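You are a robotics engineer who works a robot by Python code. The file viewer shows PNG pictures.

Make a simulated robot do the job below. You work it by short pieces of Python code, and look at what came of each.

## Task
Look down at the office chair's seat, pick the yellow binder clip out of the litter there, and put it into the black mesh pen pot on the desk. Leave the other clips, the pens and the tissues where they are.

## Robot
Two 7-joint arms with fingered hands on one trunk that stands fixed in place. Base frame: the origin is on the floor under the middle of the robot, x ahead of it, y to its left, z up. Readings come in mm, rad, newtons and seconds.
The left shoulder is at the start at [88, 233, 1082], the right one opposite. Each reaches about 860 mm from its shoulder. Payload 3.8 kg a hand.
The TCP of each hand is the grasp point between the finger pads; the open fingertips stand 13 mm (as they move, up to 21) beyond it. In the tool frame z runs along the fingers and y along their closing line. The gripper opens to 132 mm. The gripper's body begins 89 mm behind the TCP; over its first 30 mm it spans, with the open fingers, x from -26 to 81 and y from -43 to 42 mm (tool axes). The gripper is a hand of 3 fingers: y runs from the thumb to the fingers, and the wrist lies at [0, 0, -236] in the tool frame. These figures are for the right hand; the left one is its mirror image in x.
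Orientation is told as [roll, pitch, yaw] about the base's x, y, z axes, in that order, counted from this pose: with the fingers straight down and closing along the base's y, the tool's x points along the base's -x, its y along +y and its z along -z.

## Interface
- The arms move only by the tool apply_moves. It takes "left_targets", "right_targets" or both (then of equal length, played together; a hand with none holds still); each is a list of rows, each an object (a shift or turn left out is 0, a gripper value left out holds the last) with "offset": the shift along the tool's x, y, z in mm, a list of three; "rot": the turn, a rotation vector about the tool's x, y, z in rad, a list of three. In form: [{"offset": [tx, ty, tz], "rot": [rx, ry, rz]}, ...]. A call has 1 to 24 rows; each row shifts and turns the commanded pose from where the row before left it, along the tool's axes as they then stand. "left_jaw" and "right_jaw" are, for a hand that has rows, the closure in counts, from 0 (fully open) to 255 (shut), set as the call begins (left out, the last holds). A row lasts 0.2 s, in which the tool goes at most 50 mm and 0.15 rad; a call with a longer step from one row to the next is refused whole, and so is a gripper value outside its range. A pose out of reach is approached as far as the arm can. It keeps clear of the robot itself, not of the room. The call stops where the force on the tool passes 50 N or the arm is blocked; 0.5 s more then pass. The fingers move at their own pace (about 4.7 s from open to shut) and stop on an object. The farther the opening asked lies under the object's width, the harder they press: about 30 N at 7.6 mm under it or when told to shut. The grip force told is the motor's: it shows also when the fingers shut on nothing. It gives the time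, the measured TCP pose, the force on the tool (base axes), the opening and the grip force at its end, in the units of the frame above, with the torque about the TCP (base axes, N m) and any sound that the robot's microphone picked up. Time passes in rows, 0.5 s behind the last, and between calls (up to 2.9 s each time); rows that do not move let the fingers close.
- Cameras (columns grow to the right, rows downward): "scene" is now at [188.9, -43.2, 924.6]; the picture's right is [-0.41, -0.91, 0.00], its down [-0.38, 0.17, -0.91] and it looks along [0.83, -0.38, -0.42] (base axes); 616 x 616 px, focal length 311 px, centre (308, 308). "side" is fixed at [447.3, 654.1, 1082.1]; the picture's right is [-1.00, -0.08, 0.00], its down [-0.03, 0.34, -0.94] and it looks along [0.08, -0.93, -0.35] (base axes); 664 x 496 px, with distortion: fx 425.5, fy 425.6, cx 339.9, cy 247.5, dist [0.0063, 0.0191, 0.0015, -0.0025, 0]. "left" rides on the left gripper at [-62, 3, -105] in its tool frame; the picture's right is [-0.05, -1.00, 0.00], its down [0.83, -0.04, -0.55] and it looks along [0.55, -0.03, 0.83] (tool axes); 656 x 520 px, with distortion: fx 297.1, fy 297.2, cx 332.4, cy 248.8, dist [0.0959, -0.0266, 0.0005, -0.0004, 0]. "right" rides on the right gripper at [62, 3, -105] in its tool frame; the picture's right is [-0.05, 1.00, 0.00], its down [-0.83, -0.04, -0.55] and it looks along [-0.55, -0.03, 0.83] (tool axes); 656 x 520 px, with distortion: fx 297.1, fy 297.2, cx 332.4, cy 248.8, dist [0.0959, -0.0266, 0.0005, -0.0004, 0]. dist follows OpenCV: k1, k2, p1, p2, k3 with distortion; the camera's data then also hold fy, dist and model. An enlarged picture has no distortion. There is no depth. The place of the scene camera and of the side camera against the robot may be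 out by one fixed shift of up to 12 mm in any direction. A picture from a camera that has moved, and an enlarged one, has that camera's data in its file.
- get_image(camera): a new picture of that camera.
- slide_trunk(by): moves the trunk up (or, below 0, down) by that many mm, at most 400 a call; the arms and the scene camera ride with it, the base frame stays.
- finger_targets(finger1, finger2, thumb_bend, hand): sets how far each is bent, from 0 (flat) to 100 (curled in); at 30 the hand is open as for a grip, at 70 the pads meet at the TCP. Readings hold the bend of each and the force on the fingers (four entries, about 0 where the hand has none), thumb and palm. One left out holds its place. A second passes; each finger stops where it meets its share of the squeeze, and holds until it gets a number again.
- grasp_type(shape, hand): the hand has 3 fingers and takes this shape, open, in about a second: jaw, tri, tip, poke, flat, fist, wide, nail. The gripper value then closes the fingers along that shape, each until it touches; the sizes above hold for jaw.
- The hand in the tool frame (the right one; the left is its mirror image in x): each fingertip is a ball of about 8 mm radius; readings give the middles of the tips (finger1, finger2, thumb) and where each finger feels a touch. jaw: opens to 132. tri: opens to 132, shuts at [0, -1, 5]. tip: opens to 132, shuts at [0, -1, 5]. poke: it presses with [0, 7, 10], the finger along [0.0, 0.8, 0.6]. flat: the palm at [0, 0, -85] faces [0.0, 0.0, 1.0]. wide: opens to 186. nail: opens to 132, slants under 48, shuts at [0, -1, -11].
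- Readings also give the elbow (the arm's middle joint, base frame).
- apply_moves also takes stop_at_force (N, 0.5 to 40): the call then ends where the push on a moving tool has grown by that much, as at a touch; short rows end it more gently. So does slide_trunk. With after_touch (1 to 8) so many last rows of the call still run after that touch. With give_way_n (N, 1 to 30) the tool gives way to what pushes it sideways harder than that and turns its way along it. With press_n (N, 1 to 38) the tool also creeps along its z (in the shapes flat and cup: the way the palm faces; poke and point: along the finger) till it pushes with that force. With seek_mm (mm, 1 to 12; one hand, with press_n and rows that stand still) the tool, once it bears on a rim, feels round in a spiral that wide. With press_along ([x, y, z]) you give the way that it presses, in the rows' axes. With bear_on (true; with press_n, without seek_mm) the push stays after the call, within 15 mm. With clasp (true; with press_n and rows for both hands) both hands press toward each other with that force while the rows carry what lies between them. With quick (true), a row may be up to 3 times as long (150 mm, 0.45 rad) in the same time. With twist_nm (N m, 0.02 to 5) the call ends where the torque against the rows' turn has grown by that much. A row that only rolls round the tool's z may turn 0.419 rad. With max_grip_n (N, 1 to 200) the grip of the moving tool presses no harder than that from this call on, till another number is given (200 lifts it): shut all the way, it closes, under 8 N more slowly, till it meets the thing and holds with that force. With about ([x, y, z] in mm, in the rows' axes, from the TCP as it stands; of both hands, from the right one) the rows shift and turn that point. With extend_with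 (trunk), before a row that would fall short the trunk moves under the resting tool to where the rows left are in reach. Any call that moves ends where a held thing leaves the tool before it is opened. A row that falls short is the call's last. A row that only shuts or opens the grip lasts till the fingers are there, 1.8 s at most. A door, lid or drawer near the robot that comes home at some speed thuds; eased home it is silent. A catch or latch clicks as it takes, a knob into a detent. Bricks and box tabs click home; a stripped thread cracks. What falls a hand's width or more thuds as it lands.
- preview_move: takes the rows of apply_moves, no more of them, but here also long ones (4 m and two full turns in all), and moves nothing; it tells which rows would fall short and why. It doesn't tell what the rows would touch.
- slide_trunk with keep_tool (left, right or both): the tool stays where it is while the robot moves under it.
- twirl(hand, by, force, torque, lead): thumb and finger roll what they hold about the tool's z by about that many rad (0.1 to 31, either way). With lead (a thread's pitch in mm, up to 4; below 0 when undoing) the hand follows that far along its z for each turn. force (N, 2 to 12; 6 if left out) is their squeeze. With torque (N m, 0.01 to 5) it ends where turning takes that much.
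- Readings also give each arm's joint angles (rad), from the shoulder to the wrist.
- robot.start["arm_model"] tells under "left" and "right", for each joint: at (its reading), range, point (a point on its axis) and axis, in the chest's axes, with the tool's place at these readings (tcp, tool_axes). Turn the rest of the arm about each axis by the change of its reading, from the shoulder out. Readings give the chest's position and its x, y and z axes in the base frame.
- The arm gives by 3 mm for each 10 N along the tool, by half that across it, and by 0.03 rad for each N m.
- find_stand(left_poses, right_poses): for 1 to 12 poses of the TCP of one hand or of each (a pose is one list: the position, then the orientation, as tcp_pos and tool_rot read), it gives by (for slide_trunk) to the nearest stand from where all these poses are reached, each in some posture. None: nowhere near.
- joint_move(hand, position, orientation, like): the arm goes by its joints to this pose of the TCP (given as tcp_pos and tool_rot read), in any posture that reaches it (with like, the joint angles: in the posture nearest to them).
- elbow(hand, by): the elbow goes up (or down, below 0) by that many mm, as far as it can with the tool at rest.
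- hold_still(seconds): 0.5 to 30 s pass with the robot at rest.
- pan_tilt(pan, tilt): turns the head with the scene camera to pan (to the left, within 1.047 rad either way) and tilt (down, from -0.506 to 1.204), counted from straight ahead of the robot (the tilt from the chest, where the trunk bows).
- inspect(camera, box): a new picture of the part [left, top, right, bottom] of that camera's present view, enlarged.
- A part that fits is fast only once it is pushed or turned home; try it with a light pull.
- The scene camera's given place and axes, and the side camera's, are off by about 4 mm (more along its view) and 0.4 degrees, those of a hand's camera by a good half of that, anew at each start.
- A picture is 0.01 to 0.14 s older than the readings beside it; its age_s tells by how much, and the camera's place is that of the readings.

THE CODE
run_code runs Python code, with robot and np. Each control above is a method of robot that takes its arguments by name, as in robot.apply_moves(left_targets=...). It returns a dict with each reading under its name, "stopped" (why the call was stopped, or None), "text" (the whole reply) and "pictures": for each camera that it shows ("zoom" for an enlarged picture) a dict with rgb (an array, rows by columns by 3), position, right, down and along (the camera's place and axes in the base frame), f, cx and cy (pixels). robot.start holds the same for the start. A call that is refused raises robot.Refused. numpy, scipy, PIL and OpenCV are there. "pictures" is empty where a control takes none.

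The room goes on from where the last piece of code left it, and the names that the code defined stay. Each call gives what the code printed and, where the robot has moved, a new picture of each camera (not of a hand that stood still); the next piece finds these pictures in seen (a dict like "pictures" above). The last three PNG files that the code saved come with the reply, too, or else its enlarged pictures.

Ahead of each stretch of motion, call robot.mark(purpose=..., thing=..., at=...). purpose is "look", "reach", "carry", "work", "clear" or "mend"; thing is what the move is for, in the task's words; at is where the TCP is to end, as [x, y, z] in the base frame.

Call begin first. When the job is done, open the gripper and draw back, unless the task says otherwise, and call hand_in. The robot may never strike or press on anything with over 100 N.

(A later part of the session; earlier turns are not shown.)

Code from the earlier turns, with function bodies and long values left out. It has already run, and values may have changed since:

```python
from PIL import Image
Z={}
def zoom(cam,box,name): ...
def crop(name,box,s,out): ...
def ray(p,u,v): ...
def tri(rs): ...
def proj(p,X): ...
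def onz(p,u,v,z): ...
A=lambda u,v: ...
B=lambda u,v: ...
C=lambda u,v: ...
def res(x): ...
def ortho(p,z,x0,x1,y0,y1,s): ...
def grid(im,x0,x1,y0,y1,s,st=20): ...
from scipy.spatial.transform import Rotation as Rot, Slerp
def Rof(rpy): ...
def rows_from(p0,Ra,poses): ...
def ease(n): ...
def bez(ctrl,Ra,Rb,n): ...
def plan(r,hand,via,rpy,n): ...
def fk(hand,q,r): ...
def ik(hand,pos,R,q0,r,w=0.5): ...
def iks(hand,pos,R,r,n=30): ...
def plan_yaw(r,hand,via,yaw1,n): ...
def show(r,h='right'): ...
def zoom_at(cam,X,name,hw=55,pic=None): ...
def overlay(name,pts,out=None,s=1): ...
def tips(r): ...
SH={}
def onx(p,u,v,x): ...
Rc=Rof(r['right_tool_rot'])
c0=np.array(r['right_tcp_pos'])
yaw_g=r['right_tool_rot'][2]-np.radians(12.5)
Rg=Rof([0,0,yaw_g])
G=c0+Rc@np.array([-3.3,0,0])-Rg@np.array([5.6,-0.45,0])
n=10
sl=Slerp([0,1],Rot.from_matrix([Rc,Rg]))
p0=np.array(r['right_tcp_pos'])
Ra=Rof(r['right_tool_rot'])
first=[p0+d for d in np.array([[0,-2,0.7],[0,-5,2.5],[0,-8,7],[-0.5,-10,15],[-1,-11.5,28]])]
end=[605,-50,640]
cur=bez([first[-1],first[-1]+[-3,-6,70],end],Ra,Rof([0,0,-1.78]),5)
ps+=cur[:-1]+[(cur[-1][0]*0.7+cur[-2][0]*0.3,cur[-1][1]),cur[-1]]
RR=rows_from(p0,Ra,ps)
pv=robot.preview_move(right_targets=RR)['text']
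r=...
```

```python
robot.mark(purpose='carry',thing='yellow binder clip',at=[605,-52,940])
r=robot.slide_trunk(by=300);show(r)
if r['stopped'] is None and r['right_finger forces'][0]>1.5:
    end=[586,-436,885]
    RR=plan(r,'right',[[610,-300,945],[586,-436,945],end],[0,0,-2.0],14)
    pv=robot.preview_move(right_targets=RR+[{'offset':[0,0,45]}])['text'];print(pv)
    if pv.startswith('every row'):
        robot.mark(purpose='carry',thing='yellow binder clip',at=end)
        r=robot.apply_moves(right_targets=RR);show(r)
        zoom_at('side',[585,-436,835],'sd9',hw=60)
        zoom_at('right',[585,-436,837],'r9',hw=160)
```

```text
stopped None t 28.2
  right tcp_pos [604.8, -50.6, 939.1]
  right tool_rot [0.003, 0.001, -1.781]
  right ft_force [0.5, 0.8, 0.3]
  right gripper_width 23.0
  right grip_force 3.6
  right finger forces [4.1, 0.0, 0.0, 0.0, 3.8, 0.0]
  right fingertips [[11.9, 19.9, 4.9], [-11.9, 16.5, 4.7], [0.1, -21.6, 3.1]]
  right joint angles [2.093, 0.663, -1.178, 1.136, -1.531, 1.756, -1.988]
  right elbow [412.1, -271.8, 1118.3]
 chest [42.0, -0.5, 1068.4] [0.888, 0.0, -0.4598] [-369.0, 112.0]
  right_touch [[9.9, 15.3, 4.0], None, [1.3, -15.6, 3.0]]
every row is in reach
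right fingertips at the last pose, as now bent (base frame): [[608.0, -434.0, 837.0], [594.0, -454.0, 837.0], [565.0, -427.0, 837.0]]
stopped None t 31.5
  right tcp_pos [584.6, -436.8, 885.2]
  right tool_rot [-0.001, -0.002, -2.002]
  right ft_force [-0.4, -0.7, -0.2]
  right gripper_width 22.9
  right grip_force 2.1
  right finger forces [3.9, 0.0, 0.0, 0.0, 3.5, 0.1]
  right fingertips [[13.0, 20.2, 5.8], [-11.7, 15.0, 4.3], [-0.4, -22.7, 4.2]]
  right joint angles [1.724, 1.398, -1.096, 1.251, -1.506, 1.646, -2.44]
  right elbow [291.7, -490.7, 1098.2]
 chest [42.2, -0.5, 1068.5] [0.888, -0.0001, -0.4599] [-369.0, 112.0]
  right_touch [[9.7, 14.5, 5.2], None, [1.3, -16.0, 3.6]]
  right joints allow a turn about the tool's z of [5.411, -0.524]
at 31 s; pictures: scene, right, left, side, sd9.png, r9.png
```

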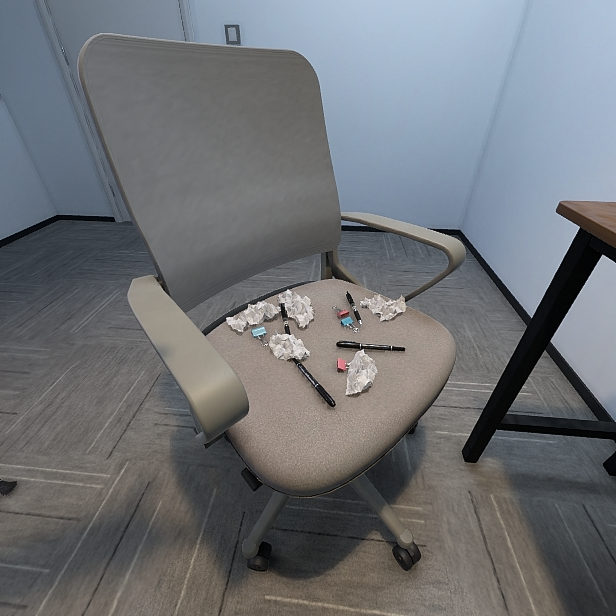

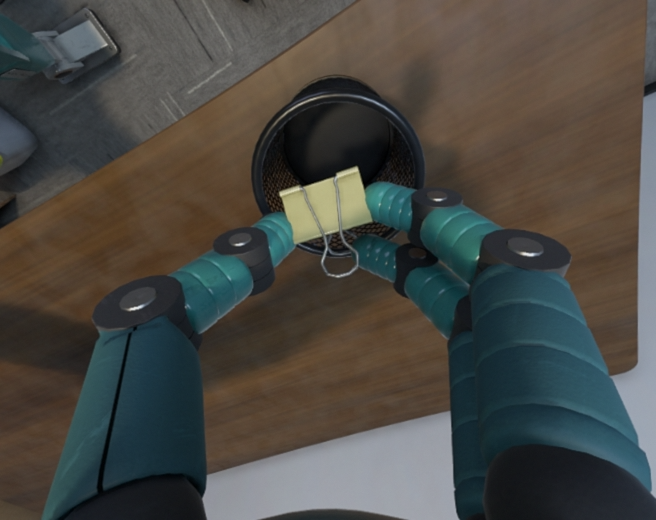

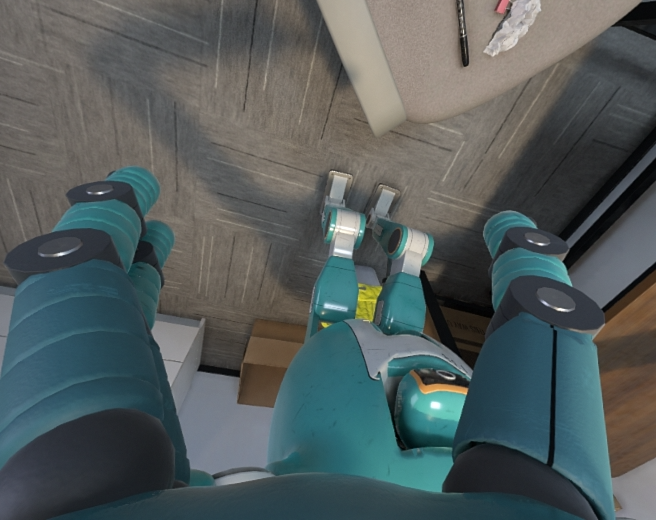

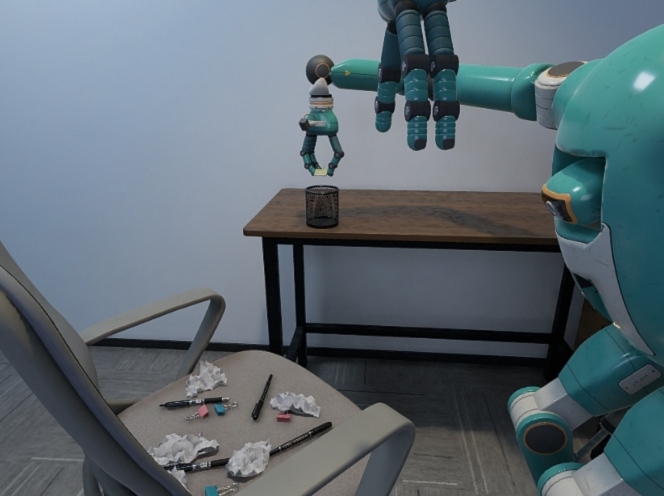

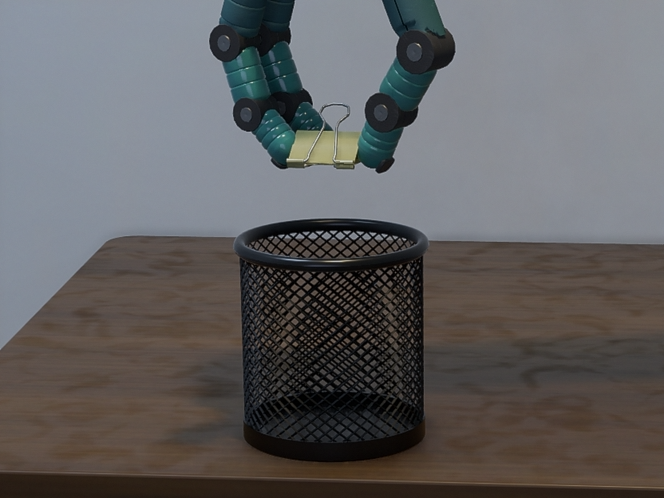

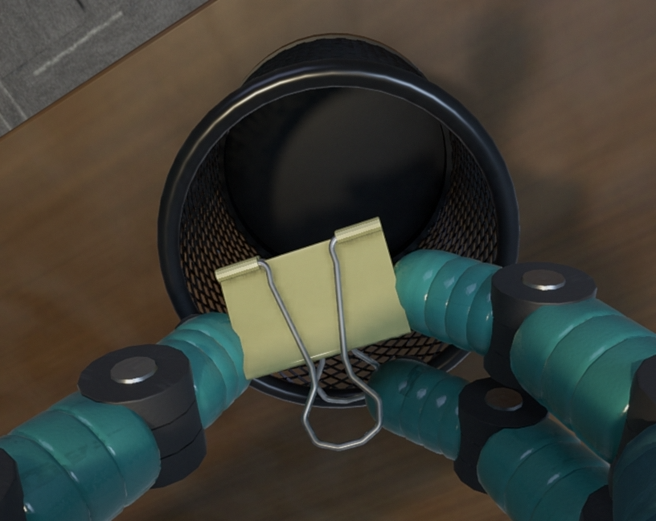

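```python
Rn=Rof(r['right_tool_rot'])
p=dict(Z['r9']);p['position']=p['position']+Rn@(Rc.T@SH['r7'])
outer=[(159,225),(519,235),(330,66),(203,119),(468,115),(330,408),(176,308),(461,361)]
inner=[(180,230),(497,232),(335,87),(325,394)]
def circ(W):
    A=np.c_[2*W[:,:2],np.ones(len(W))];s=np.linalg.lstsq(A,(W[:,:2]**2).sum(1),rcond=None)[0];R=np.sqrt(s[2]+s[0]**2+s[1]**2)
    return s[:2],R,np.std(np.linalg.norm(W[:,:2]-s[:2],axis=1))
for z in (828,831,834,837):
    print(z,circ(np.array([onz(p,u,v,z) for u,v in outer])),circ(np.array([onz(p,u,v,z) for u,v in inner])))
q=Z['sd9'];T=tips(r)
print([proj(q,X) for X in T],'seen ~ (282,147),(312,128),(374,151)')
print('rim',proj(q,[585,-436,837]),'seen (331,245)','scale',q['f']/((np.array([585,-436,837])-q['position'])@q['along']))
```

```text
828 (array([ 584.789, -440.469]), np.float64(48.8103010622403), np.float64(0.3400851565111645)) (array([ 584.736, -440.385]), np.float64(43.47339498102621), np.float64(0.3017213948073966))
831 (array([ 585.308, -439.353]), np.float64(47.9074034507679), np.float64(0.3337942288005829)) (array([ 585.256, -439.27 ]), np.float64(42.669219968026646), np.float64(0.2961401236253784))
834 (array([ 585.828, -438.236]), np.float64(47.004505839283475), np.float64(0.3275033010899444)) (array([ 585.777, -438.155]), np.float64(41.865044955026086), np.float64(0.29055885244336055))
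837 (array([ 586.348, -437.12 ]), np.float64(46.1016082278062), np.float64(0.32121237337940317)) (array([ 586.298, -437.04 ]), np.float64(41.060869942028035), np.float64(0.2849775812613439))
[array([282.385, 158.682]), array([319.847, 148.059]), array([375.94 , 158.862])] seen ~ (282,147),(312,128),(374,151)
rim [334.031 247.677] seen (331,245) scale 2.111067404745226
at 31 s; pictures: none, as the robot has not moved
```

```python
end=[586.3,-437.6,842]
robot.mark(purpose='carry',thing='yellow binder clip',at=end)
RR=plan(r,'right',[[586.3,-437.6,870],end],[0,0,-2.0],7)
r=robot.apply_moves(right_targets=RR,stop_at_force=3);show(r)
zoom_at('side',[585,-436,815],'sd10',hw=60)
if r['stopped'] is None:
    robot.mark(purpose='clear',thing='yellow binder clip',at=end)
    r=robot.apply_moves(right_targets=[{}],right_jaw=182);show(r);print(r['text'][-300:])
zoom_at('side',[585,-436,815],'sd11',hw=60)
zoom_at('right',[585,-436,800],'r11',hw=160)
```

```text
stopped None t 33.9
  right tcp_pos [585.5, -438.2, 843.3]
  right tool_rot [0.004, -0.002, -2.0]
  right ft_force [0.0, 0.6, -0.1]
  right gripper_width 23.9
  right grip_force 5.6
  right finger forces [3.5, 0.0, 0.1, 0.0, 3.2, 0.1]
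  right fingertips [[11.5, 20.3, 5.0], [-12.9, 15.8, 4.9], [-0.4, -22.7, 4.2]]
  right joint angles [1.651, 1.377, -1.127, 1.251, -1.513, 1.546, -2.442]
  right elbow [289.7, -491.2, 1084.8]
 chest [42.0, 1.0, 1070.7] [0.8901, 0.0, -0.4558] [-369.0, 112.0]
  right_touch [[9.6, 15.2, 5.2], None, [1.9, -16.4, 2.5]]
  right joints allow a turn about the tool's z of [5.411, -0.524]
stopped None t 35.0
  right tcp_pos [585.6, -438.2, 843.7]
  right tool_rot [0.002, -0.001, -2.003]
  right ft_force [0.2, 0.8, -0.2]
  right gripper_width 37.5
  right grip_force 0.0
  right finger forces [0.0, 0.0, 0.1, 0.0, 0.1, 0.0]
  right fingertips [[12.2, 26.8, 5.7], [-11.8, 26.5, 4.6], [0.0, -28.7, 3.8]]
  right joint angles [1.651, 1.377, -1.127, 1.251, -1.513, 1.546, -2.442]
  right elbow [294.0, -486.7, 1085.5]
 chest [42.0, 1.0, 1070.7] [0.8901, 0.0, -0.4558] [-369.0, 112.0]
  left_mean force [0.11, 0.12, -0.05]
  right_mean force [-0.04, -0.03, -0.15]
  right joints allow a turn about the tool's z of [5.411, -0.524]
 -2.442]
right_elbow: [294.0, -486.7, 1085.5]
right joints allow a turn about the tool's z of: [5.411, -0.524]
trunk travel left (down, up): [-369.0, 112.0]
chest position: [42.0, 1.0, 1070.7]
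chest axes: [[0.8901, 0.0, -0.4558], [0.0, 1.0, 0.0], [0.4558, 0.0, 0.8901]]
head pan, tilt: [0.099, 0.618]
at 35 s; pictures: scene, right, side, sd10.png, sd11.png, r11.png
```

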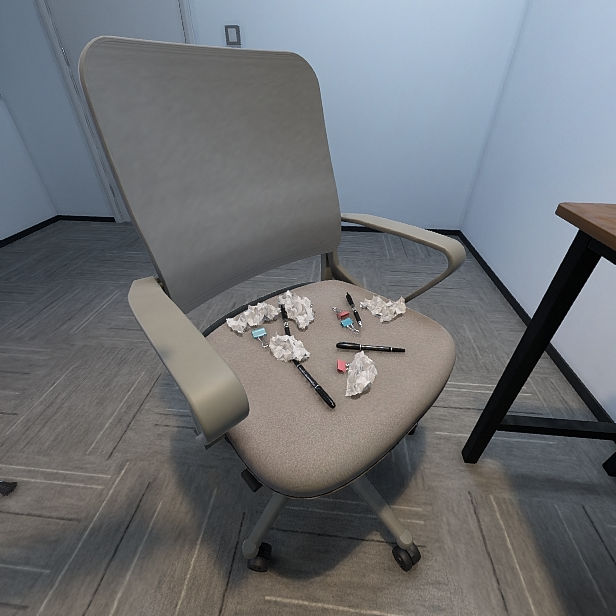

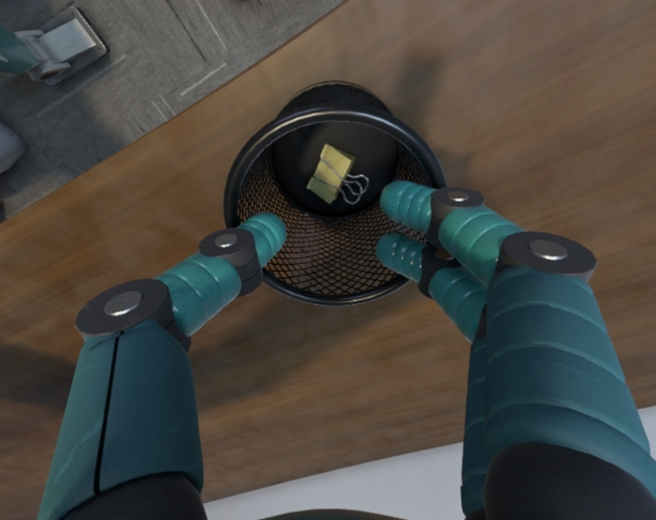

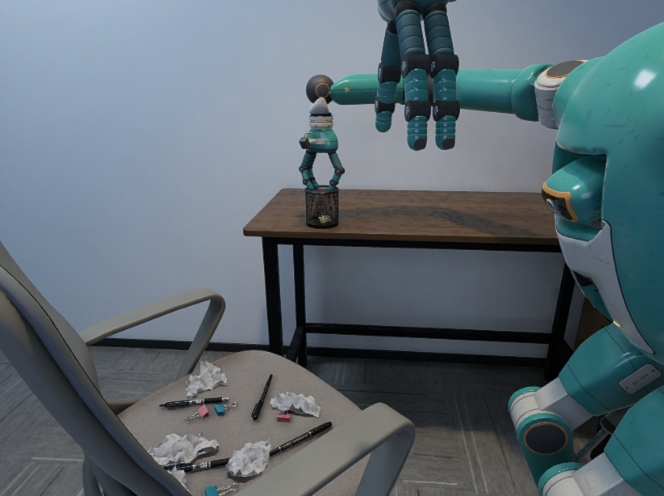

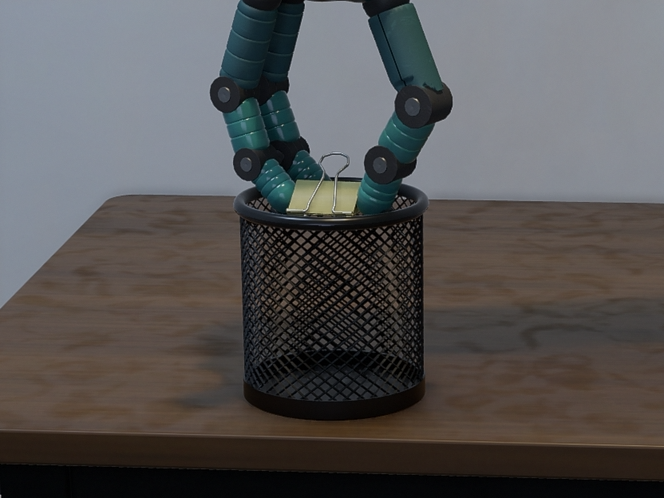

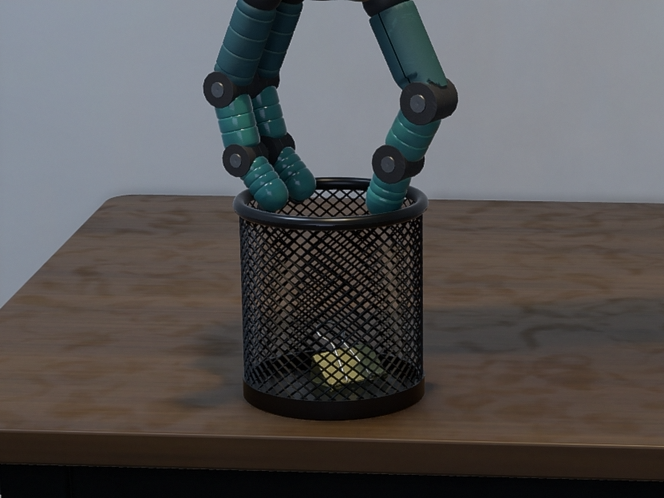

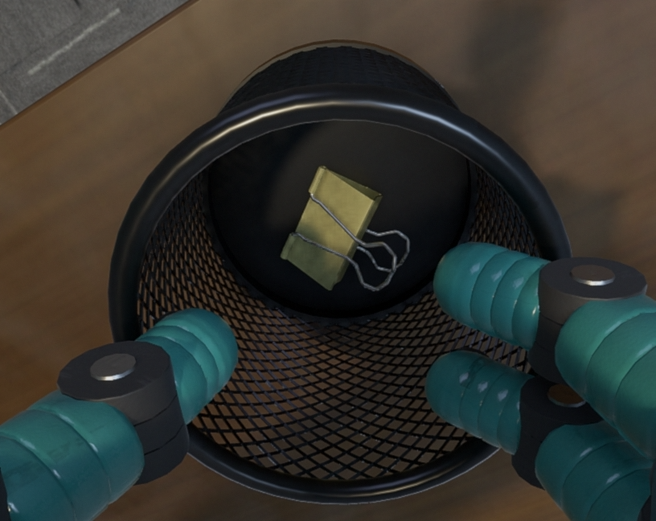

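```python
end=[500,-380,1000]
robot.mark(purpose='clear',thing='black mesh pen pot',at=end)
r=robot.apply_moves(right_targets=[{'offset':[0,0,-10]},{'offset':[0,0,-20]}])
RR=plan(r,'right',[[585,-438,960],end],[0,0,-2.0],14)
r=robot.apply_moves(right_targets=RR,right_jaw=0);show(r)
zoom_at('right',[585,-436,790],'r12',hw=70)
q=zoom_at('scene',[660,30,478],'sc12',hw=100)
a=ortho(Z['sc5'],474,480,860,-170,210,1.6);b=ortho(q,474,480,860,-170,210,1.6)
Image.fromarray(np.hstack([a,b])).save('cmp.png')
```

```text
stopped None t 39.2
  right tcp_pos [497.9, -379.5, 1000.0]
  right tool_rot [0.001, -0.002, -1.999]
  right ft_force [0.1, -0.6, -0.1]
  right gripper_width 131.4
  right grip_force 0.1
  right finger forces [0.0, 0.1, 0.0, 0.1, 0.0, 0.0]
  right fingertips [[12.4, 73.0, 5.4], [-12.6, 74.3, 5.0], [-0.1, -76.2, 3.1]]
  right joint angles [1.848, 1.58, -0.981, 1.656, -1.346, 1.854, -2.135]
  right elbow [244.2, -508.5, 1145.1]
 chest [42.1, 1.1, 1070.7] [0.8901, 0.0, -0.4558] [-369.0, 112.0]
  right joints allow a turn about the tool's z of [5.061, -0.873]
at 39 s; pictures: scene, right, side, r12.png, sc12.png, cmp.png
```

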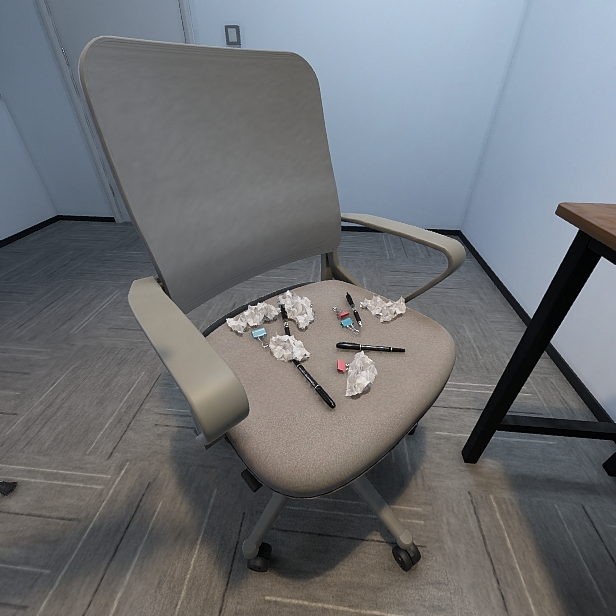

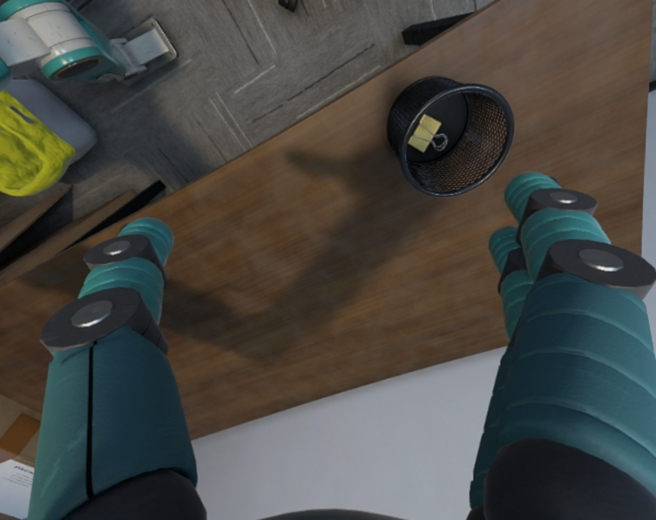

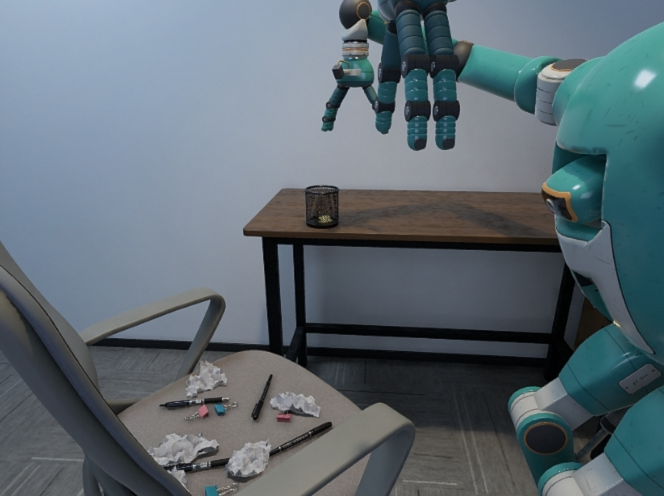

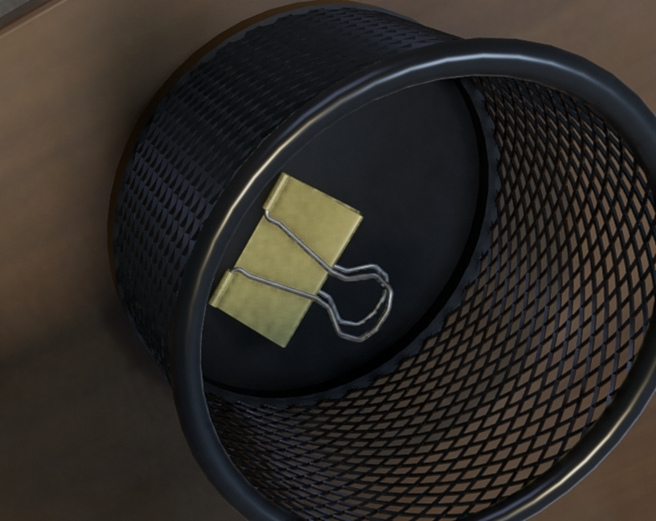

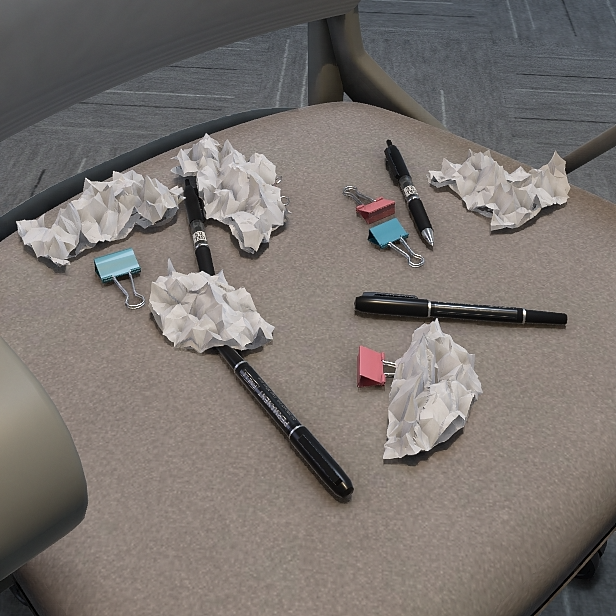

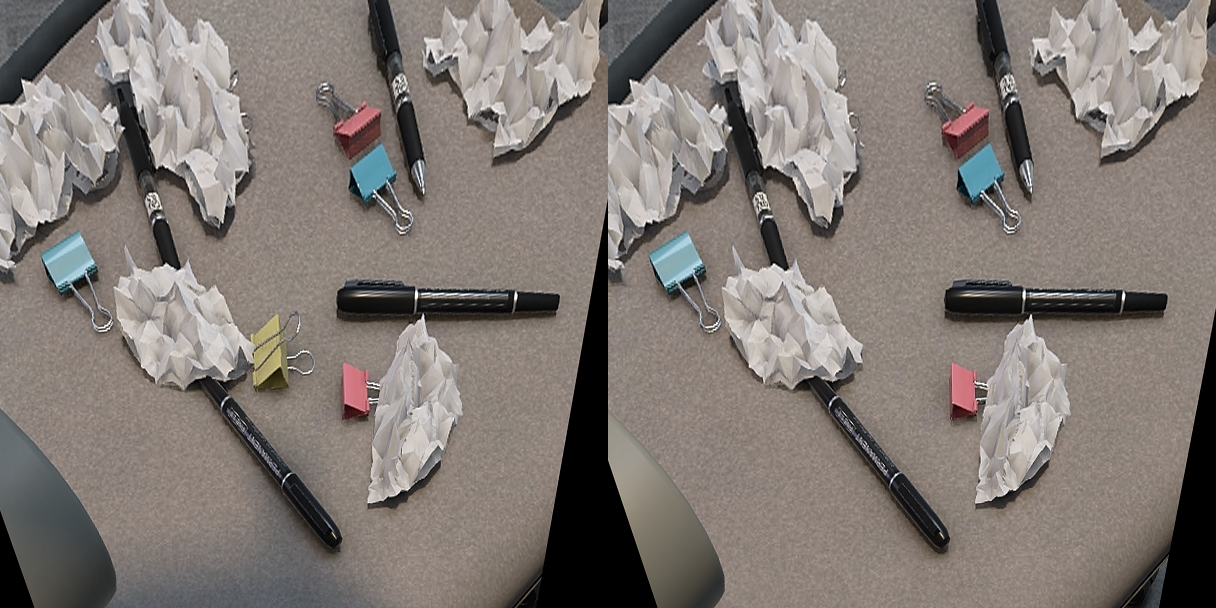

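Request:
hand_in()

```text
Handed in.
```

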